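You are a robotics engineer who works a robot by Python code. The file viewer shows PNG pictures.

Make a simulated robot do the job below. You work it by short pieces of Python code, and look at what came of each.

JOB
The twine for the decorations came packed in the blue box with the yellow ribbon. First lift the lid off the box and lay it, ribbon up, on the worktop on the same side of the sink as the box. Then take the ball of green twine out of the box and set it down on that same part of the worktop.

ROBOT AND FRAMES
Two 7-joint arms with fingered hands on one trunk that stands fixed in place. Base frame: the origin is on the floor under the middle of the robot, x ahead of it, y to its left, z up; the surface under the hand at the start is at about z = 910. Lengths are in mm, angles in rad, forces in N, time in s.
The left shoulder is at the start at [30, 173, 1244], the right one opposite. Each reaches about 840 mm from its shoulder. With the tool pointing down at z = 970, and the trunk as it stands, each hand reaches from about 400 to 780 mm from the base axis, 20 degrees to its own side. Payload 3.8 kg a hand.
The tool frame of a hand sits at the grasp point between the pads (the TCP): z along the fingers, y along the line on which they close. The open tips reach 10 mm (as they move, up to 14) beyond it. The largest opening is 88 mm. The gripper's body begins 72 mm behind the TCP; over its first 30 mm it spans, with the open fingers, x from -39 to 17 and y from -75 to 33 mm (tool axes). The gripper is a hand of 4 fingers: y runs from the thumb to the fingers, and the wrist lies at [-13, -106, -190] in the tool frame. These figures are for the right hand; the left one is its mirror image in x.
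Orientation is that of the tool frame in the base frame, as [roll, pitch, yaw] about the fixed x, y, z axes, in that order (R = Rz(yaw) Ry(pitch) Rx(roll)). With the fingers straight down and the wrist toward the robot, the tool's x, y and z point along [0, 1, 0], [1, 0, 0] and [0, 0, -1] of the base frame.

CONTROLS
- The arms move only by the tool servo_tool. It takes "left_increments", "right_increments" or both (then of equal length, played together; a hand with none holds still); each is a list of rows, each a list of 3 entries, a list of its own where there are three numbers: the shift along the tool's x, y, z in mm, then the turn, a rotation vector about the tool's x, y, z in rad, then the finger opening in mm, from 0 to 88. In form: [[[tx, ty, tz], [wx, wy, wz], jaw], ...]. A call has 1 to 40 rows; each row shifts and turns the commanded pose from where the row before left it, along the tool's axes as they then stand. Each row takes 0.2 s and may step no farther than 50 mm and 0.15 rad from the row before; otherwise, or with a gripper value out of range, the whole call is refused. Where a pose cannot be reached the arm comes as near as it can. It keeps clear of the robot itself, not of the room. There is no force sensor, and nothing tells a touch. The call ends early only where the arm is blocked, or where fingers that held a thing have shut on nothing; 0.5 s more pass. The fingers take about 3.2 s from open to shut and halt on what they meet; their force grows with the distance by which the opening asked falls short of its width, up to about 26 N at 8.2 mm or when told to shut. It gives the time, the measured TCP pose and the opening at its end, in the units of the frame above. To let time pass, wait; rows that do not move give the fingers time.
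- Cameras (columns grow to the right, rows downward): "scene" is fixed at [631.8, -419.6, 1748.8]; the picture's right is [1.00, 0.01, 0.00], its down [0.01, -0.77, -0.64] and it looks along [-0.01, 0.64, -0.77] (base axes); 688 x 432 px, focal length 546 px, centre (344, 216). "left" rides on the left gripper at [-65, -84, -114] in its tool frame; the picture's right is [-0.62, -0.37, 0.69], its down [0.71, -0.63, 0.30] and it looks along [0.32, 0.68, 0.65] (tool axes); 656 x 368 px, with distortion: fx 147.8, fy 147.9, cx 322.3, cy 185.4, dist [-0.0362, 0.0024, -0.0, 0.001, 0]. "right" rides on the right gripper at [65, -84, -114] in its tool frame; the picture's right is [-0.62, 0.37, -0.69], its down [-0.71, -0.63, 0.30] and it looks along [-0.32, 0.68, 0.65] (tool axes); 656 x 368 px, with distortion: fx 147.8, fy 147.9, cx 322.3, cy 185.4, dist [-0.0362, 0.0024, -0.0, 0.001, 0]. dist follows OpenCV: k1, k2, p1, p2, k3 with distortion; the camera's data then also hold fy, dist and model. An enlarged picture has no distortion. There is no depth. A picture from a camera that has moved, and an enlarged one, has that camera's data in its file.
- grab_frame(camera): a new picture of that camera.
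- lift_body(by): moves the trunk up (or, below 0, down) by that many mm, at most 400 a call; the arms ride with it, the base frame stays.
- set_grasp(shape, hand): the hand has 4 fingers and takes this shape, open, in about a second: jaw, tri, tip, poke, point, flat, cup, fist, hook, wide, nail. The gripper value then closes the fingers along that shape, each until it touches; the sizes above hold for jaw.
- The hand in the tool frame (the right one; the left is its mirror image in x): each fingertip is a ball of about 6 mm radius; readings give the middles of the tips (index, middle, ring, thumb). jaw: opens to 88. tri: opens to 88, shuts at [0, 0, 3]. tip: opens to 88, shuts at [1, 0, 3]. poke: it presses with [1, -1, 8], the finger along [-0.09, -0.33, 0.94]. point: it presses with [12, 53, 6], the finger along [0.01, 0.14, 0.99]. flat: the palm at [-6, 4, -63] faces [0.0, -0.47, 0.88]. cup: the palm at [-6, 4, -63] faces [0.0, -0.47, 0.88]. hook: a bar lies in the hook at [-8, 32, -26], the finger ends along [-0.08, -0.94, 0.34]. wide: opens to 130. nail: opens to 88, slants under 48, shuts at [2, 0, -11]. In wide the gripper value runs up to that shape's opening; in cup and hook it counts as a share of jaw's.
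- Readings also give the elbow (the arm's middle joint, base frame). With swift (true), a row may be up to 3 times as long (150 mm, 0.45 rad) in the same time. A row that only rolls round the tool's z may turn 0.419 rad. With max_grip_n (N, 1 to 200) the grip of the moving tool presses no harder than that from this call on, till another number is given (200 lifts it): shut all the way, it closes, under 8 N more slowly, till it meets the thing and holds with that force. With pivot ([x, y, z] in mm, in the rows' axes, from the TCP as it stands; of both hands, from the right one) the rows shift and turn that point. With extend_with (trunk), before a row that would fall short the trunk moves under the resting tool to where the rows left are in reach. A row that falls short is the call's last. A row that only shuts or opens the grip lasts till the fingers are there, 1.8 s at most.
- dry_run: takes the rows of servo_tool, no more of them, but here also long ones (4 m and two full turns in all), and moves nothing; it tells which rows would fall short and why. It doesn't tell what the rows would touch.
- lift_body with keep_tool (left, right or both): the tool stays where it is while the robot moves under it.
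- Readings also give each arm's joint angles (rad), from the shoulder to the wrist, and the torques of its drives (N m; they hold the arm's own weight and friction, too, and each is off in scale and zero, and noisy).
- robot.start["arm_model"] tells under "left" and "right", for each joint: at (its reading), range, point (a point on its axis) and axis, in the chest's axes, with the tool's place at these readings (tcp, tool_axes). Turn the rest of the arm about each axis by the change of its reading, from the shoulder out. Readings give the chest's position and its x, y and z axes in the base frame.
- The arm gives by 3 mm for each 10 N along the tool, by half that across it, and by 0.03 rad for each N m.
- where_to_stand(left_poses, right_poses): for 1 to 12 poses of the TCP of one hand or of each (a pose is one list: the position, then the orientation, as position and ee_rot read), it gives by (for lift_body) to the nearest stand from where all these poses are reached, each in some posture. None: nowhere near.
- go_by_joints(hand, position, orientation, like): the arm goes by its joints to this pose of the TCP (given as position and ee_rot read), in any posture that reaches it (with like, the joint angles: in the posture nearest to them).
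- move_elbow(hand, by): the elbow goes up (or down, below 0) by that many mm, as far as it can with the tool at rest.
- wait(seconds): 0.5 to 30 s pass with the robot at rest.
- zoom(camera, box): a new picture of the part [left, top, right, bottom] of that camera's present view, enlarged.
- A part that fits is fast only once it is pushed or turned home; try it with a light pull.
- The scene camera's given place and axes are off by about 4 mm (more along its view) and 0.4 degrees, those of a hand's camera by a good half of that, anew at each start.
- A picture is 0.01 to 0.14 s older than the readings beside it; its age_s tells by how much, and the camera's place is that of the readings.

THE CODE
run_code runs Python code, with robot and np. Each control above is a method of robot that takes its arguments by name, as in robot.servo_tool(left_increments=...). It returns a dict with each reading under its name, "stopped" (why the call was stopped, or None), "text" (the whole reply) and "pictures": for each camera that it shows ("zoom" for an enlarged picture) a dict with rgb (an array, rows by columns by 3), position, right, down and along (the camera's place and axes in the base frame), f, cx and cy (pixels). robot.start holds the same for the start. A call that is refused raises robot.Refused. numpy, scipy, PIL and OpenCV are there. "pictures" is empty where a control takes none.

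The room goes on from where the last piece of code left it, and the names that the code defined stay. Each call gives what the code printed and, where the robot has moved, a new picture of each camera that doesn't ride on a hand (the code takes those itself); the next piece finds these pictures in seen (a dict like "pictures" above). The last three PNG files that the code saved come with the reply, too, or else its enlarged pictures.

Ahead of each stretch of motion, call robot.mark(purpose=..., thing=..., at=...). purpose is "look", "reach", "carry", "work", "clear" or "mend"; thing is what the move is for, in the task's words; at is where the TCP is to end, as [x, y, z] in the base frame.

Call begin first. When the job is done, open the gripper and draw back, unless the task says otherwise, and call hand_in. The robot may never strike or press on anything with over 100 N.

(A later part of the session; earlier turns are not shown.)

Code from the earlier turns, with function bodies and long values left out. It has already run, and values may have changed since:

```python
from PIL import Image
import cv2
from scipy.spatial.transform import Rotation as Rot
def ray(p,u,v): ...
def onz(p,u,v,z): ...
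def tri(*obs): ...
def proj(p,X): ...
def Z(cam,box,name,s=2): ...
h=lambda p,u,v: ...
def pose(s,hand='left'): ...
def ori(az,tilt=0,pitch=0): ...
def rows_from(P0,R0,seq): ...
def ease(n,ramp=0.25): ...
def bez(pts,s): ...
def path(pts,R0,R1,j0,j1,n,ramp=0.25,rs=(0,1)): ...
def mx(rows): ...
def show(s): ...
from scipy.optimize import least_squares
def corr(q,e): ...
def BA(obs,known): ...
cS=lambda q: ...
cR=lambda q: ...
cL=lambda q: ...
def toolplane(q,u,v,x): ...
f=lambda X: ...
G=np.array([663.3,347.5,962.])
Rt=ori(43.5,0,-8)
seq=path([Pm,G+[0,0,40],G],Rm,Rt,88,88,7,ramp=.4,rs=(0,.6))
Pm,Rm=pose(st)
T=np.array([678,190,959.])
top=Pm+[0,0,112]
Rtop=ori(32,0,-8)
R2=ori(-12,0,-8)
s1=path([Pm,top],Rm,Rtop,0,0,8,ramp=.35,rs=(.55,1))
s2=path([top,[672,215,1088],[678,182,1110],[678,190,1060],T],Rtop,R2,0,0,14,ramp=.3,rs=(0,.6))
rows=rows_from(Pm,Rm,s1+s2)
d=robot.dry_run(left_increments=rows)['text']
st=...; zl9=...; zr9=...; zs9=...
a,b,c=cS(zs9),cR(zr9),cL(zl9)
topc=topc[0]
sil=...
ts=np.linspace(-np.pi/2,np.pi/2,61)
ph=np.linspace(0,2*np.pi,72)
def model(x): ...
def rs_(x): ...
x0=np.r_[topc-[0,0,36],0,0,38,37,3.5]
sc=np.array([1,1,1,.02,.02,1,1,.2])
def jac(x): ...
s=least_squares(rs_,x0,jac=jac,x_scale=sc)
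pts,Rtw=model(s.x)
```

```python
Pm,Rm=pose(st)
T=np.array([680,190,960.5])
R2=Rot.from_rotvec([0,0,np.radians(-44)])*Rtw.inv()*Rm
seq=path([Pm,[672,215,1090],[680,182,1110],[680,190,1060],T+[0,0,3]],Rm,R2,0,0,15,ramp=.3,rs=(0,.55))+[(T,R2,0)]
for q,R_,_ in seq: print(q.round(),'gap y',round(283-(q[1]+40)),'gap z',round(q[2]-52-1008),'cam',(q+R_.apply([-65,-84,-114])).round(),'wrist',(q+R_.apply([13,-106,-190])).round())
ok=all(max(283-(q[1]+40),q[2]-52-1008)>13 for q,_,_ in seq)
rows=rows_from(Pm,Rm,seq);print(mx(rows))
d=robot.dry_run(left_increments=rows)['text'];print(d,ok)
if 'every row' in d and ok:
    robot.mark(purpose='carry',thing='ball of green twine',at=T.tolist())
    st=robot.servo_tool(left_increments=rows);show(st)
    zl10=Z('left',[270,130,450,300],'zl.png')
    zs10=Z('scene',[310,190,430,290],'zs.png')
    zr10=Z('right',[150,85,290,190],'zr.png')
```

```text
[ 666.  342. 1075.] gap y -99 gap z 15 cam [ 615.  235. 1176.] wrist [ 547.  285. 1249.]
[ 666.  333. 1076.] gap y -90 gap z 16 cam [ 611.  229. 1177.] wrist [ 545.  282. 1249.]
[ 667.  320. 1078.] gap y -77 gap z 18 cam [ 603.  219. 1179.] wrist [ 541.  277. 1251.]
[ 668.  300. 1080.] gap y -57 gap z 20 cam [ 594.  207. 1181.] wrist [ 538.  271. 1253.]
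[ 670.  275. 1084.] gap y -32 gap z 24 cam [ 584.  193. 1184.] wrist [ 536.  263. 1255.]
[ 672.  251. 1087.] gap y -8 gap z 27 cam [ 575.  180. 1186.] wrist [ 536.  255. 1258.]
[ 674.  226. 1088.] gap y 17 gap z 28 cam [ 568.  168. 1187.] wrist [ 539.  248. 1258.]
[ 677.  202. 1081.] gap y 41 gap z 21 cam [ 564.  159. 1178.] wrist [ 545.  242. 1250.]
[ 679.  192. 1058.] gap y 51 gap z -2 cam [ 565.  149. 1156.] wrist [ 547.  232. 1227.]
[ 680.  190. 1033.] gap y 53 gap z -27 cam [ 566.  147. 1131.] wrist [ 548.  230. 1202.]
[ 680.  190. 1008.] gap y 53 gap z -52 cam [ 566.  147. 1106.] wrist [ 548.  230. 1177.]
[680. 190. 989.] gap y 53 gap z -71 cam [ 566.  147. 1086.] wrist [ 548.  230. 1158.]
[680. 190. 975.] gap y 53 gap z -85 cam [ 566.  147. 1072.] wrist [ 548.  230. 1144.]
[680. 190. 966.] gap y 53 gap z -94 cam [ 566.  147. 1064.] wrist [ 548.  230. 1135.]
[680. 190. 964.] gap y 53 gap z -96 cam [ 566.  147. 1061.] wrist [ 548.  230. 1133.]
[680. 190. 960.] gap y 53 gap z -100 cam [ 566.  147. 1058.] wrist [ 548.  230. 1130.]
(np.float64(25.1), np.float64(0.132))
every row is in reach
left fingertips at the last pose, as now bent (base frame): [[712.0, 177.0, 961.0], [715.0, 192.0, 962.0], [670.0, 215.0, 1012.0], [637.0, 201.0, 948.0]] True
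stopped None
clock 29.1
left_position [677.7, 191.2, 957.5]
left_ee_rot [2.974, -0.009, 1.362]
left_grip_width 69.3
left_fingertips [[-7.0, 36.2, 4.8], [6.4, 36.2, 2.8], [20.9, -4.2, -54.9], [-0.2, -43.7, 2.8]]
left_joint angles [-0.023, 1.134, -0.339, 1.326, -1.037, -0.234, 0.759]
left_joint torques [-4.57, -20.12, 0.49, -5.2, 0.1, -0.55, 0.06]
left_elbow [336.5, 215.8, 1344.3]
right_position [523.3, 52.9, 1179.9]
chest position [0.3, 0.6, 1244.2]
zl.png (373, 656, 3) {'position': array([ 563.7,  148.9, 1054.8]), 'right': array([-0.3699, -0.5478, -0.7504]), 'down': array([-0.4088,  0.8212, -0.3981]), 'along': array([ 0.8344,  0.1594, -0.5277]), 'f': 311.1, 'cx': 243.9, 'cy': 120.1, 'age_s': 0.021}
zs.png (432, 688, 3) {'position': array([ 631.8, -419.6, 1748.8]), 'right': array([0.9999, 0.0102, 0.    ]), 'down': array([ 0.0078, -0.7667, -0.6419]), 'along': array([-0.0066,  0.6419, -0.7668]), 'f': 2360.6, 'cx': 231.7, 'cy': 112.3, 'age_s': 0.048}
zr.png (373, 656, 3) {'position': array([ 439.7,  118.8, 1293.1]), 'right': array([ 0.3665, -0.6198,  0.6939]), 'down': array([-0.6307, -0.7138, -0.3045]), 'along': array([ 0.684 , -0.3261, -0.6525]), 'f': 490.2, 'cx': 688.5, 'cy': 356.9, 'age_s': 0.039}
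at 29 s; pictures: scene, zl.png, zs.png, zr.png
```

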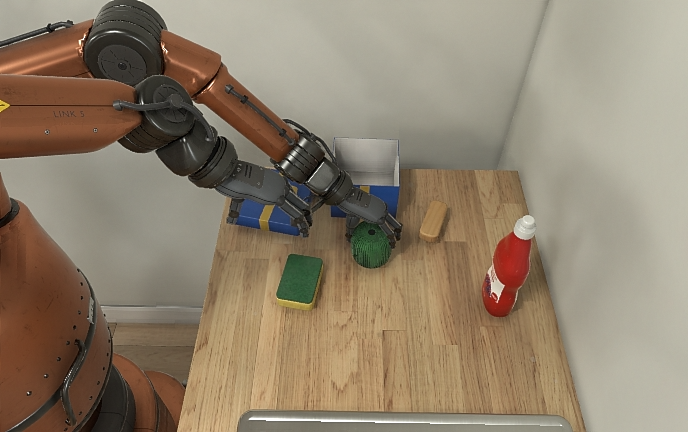

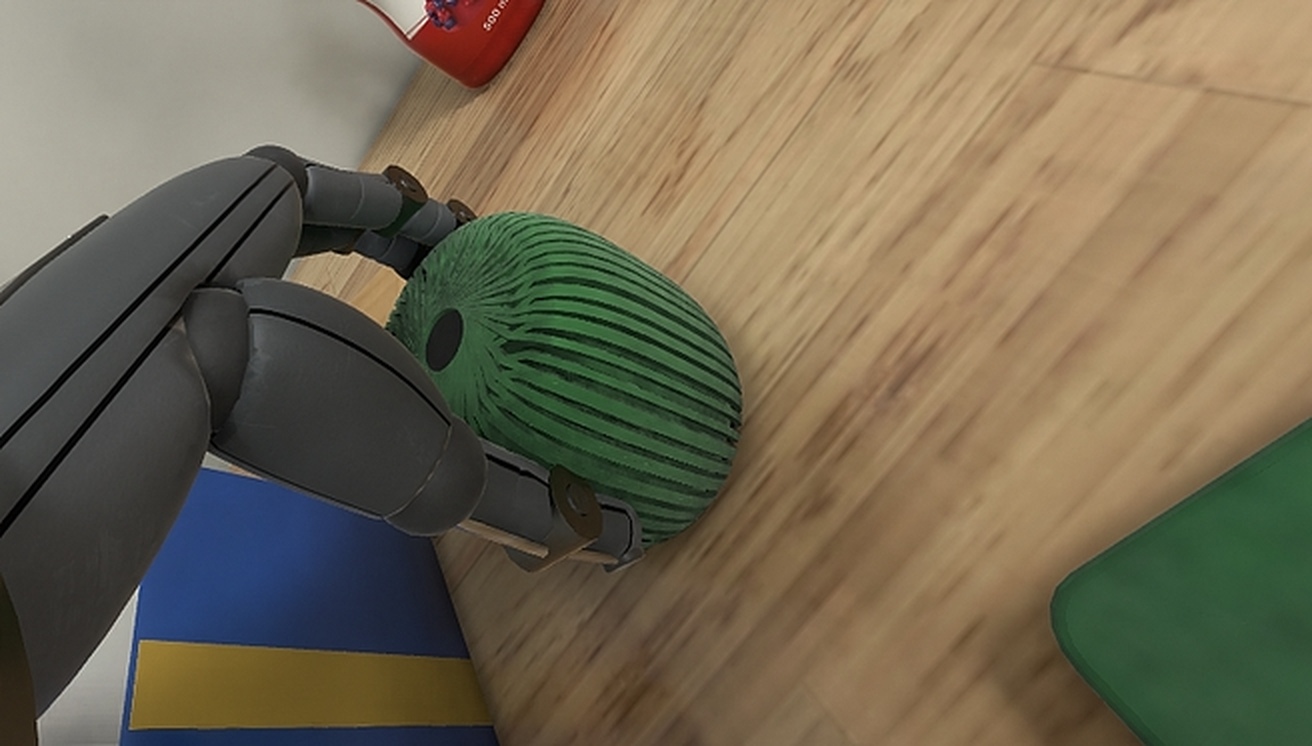

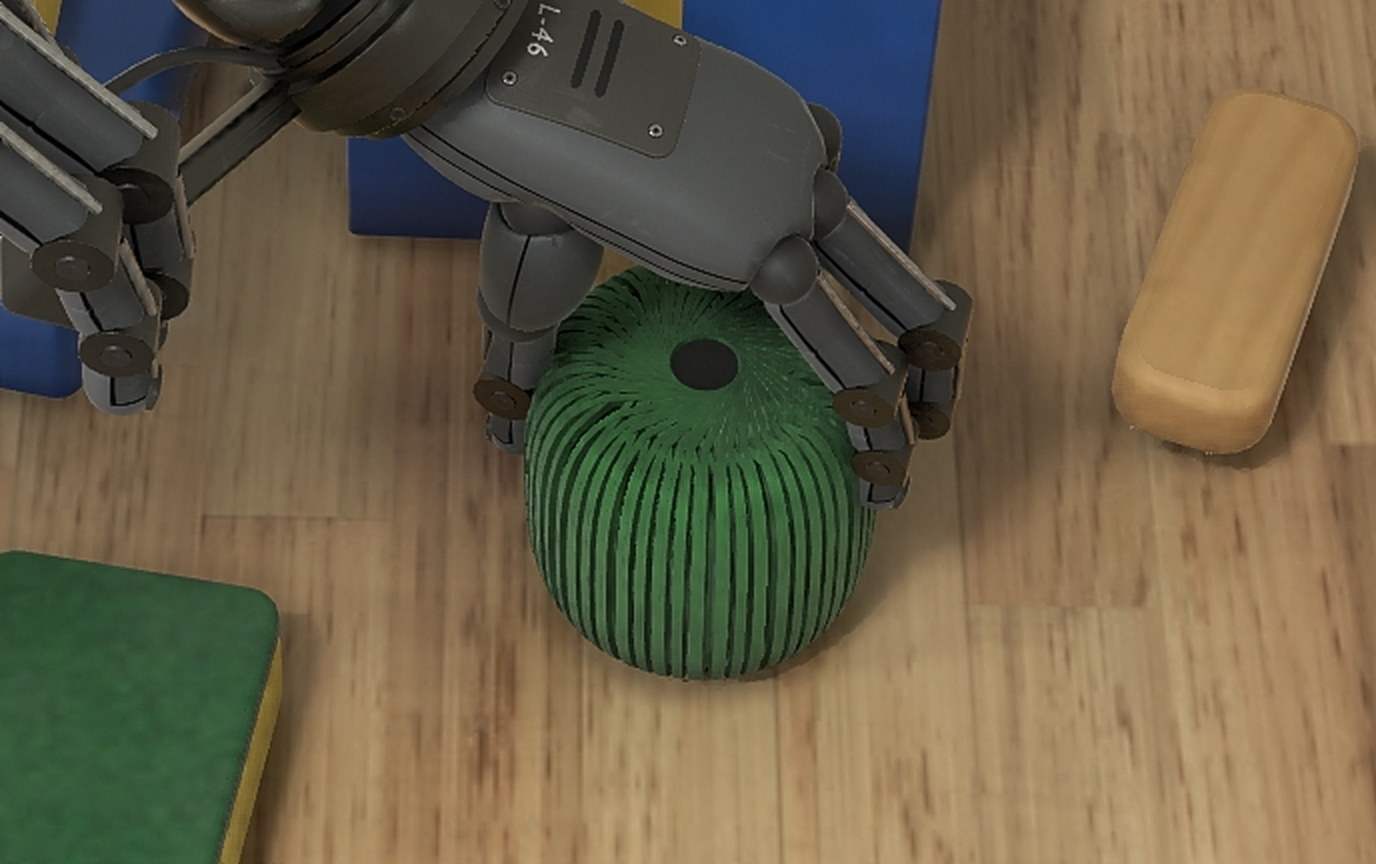

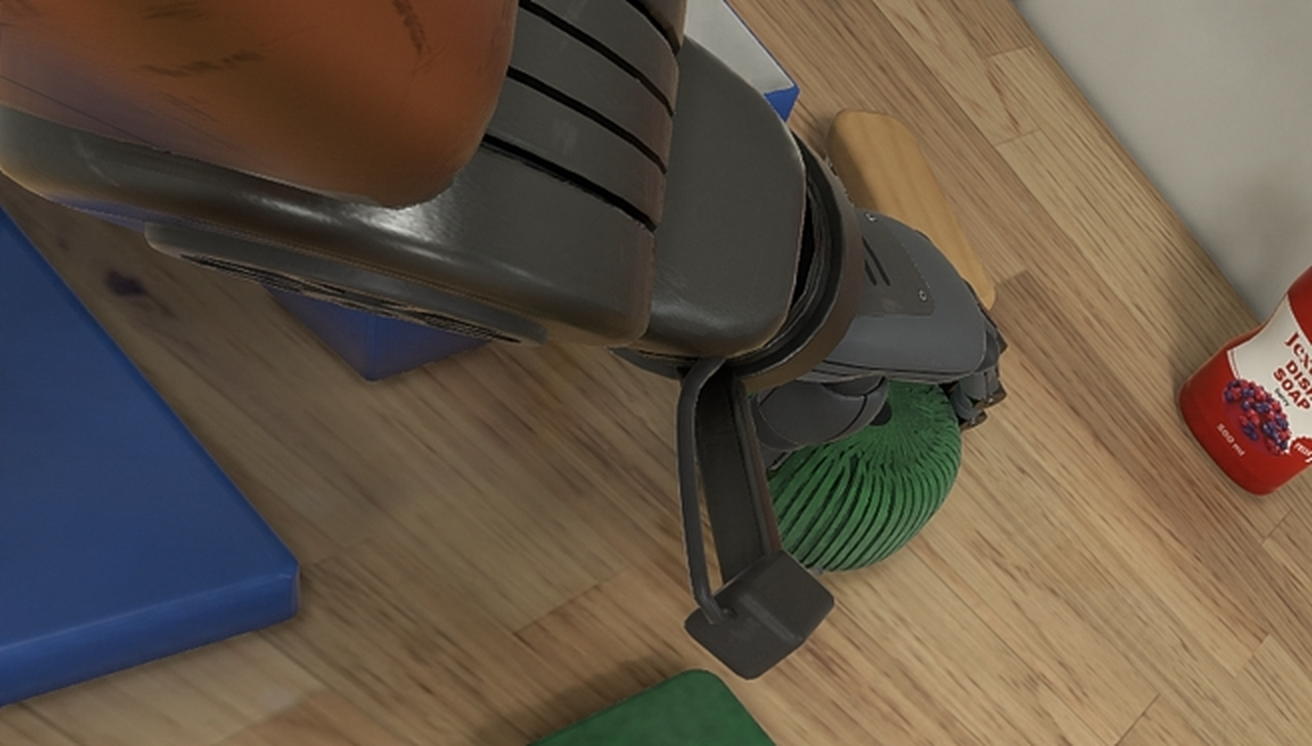

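```python
tt=tri(h(cS(zs10),704,364),h(cL(zl10),444,340));print('twine top',tt)
Pm,Rm=pose(st)
end=np.array([640,235,1110.])
seq=[(Pm,Rm,88)]+path([Pm,Pm+[0,0,90],Pm+[0,0,110],end],Rm,Rm,88,88,9,ramp=.35)
rows=rows_from(Pm,Rm,seq);print(mx(rows))
d=robot.dry_run(left_increments=rows)['text'];print(d)
if 'every row' in d and tt[0][2]<985:
    robot.mark(purpose='clear',thing='ball of green twine',at=end.tolist())
    st=robot.servo_tool(left_increments=rows);show(st)
    zs11=Z('scene',[215,120,460,320],'zs.png')
    l=robot.grab_frame(camera='left')['pictures']['left'];Image.fromarray(l['rgb']).resize((1312,736),Image.LANCZOS).save('l.png')
    r=robot.grab_frame(camera='right')['pictures']['right'];Image.fromarray(r['rgb']).resize((1312,736),Image.LANCZOS).save('r.png')
```

```text
twine top (array([673.3, 192.1, 980.3]), [0.9, 0.9])
(np.float64(29.6), np.float64(0.0))
every row is in reach
left fingertips at the last pose, as now bent (base frame): [[674.0, 221.0, 1113.0], [677.0, 235.0, 1114.0], [631.0, 258.0, 1165.0], [599.0, 245.0, 1101.0]]
stopped None
clock 32.4
left_position [639.9, 235.2, 1108.8]
left_ee_rot [2.974, -0.009, 1.36]
left_grip_width 81.3
left_fingertips [[-7.2, 48.9, 2.3], [6.8, 50.3, 2.4], [21.4, -5.9, -47.5], [0.1, -50.2, 1.4]]
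left_joint angles [0.45, 0.721, 0.414, 1.564, -1.19, 0.206, 0.494]
left_joint torques [-3.33, -16.66, 3.07, -5.16, 0.08, -0.59, 0.04]
left_elbow [249.9, 334.4, 1419.4]
right_position [523.2, 52.9, 1179.9]
chest position [0.2, 0.7, 1244.2]
zs.png (432, 688, 3) {'position': array([ 631.8, -419.6, 1748.8]), 'right': array([0.9999, 0.0102, 0.    ]), 'down': array([ 0.0078, -0.7667, -0.6419]), 'along': array([-0.0066,  0.6419, -0.7668]), 'f': 1180.3, 'cx': 358.0, 'cy': 207.4, 'age_s': 0.025}
at 34 s; pictures: scene, zs.png, l.png, r.png
```

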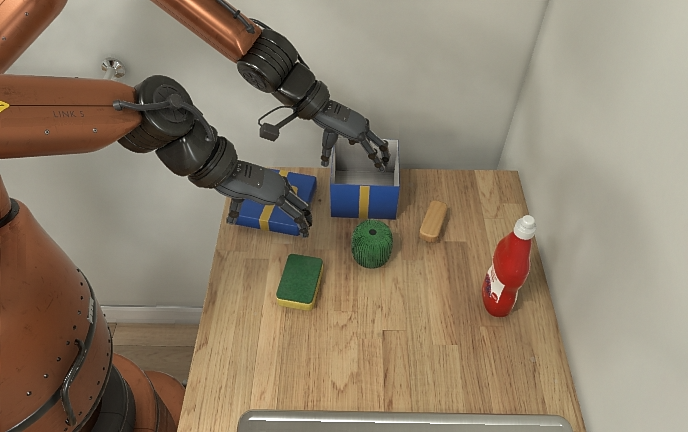

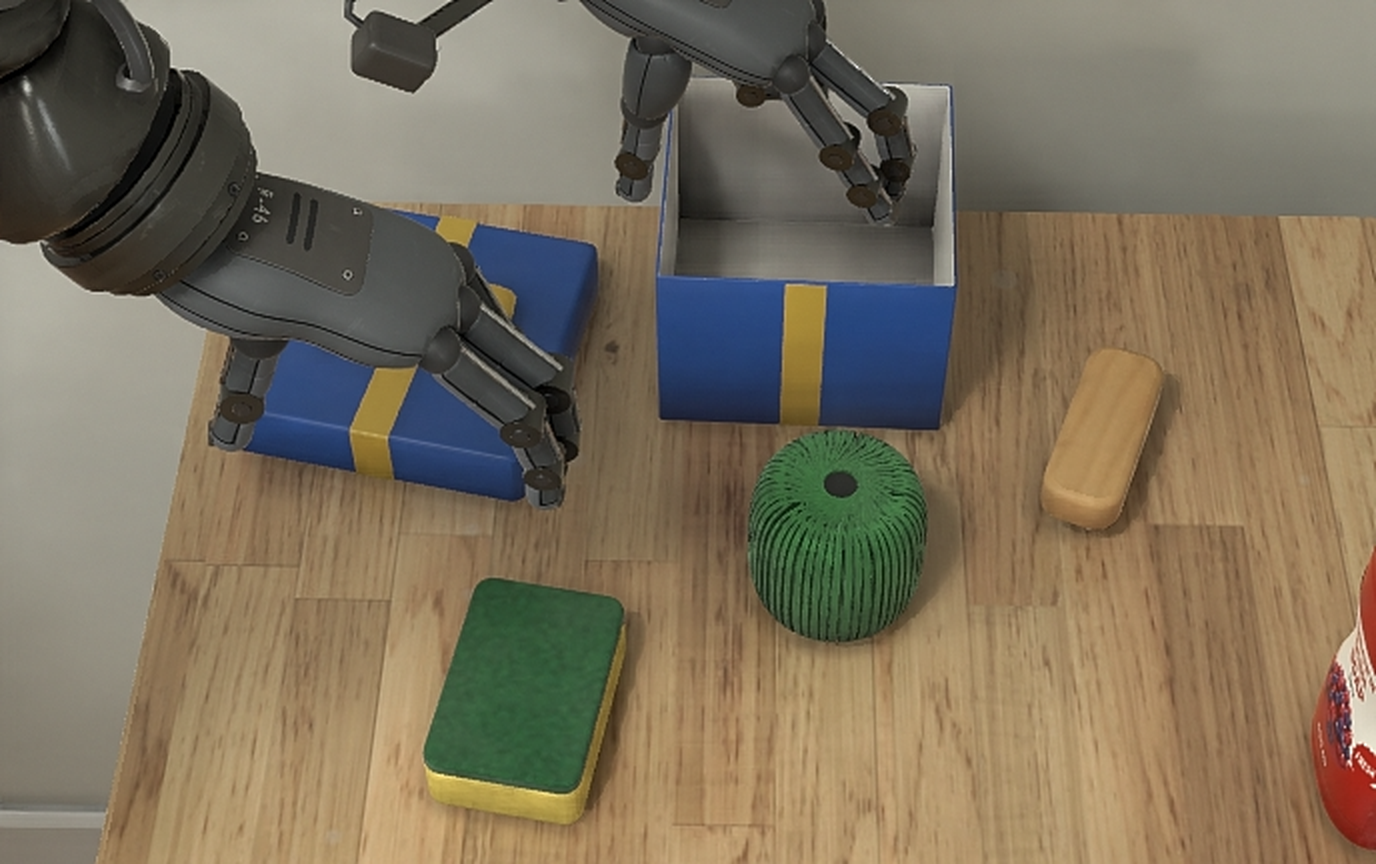

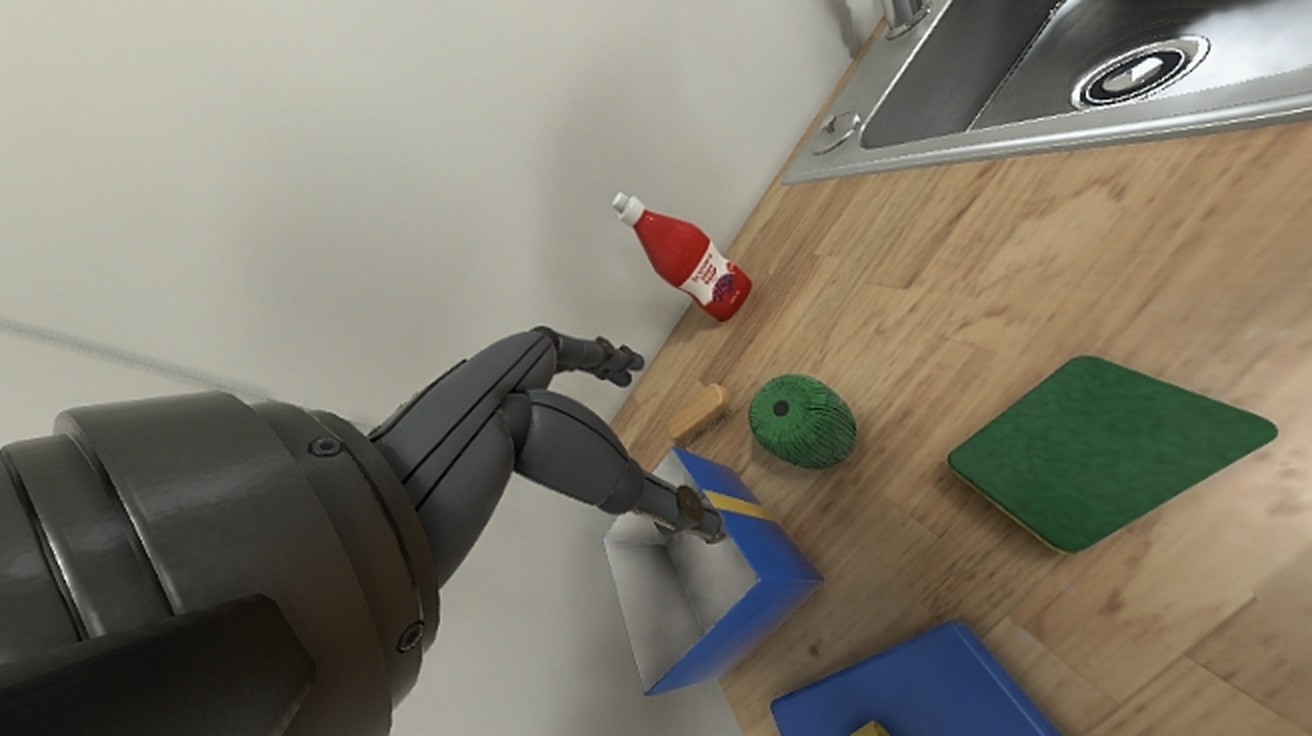

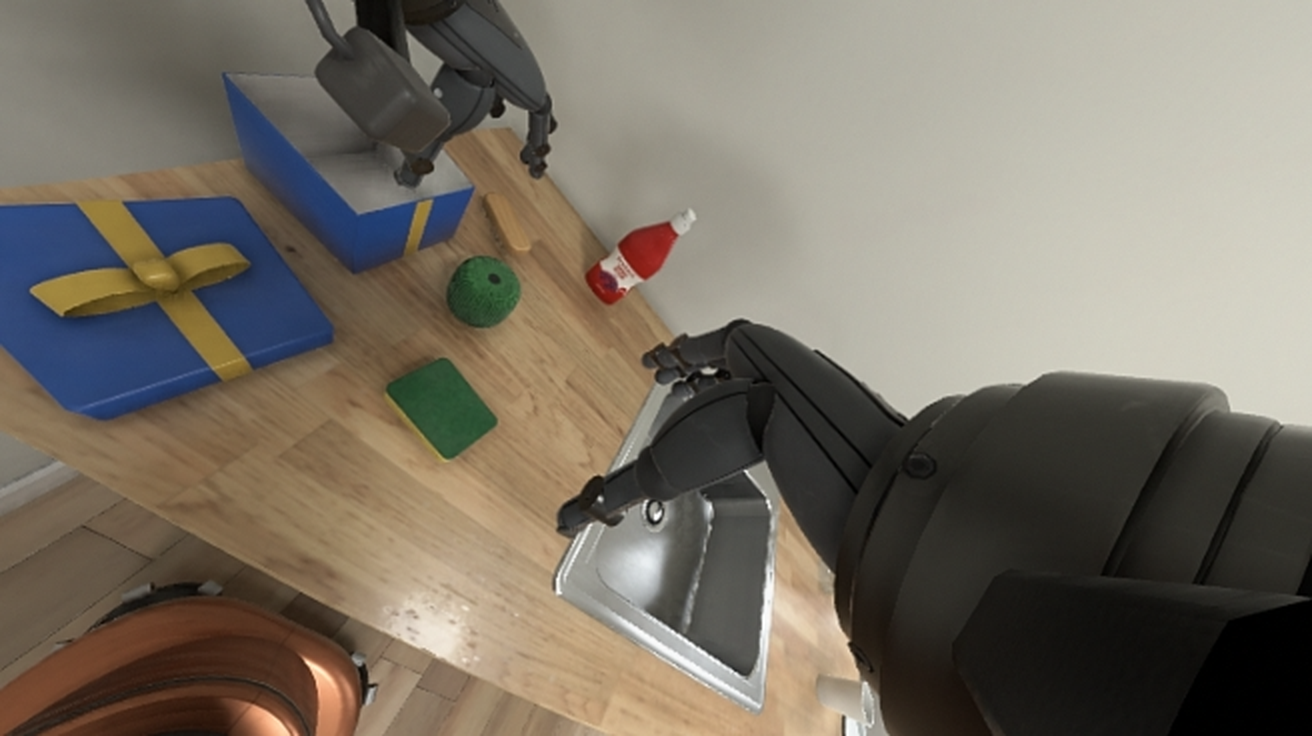

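```python
import time
q1=Z('scene',[342,212,402,275],'za.png',1)
time.sleep(1.0)
q2=Z('scene',[342,212,402,275],'zb.png',1)
def cen(q):
    im=q['rgb'].astype(int);m=(im[...,1]>im[...,0]+8);ys,xs=np.nonzero(m);return xs.mean().round(2),ys.mean().round(2),m.sum()
print(cen(q1),cen(q2))
print('twine top',tri(h(cS(zs11),840,484),h(cL(l),780,408),h(cR(r),494,279)))
```

```text
za.png (432, 688, 3) {'position': array([ 631.8, -419.6, 1748.8]), 'right': array([0.9999, 0.0102, 0.    ]), 'down': array([ 0.0078, -0.7667, -0.6419]), 'along': array([-0.0066,  0.6419, -0.7668]), 'f': 3747.0, 'cx': 152.0, 'cy': 27.4, 'age_s': 0.026}
zb.png (432, 688, 3) {'position': array([ 631.8, -419.6, 1748.8]), 'right': array([0.9999, 0.0102, 0.    ]), 'down': array([ 0.0078, -0.7667, -0.6419]), 'along': array([-0.0066,  0.6419, -0.7668]), 'f': 3747.0, 'cx': 152.0, 'cy': 27.4, 'age_s': 0.043}
(np.float64(342.46), np.float64(201.2), np.int64(83500)) (np.float64(342.38), np.float64(201.16), np.int64(83497))
twine top (array([674.7, 192.2, 982.2]), [0.2, 1.0, 1.1])
at 38 s; pictures: za.png, zb.png
```

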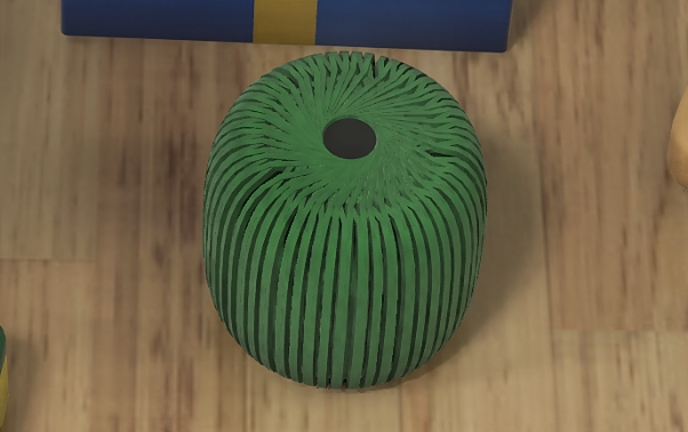

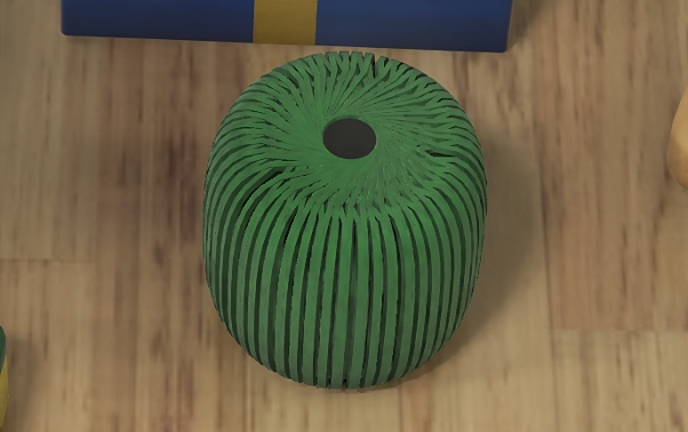

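Request:
hand_in()

```text
Handed in.
```

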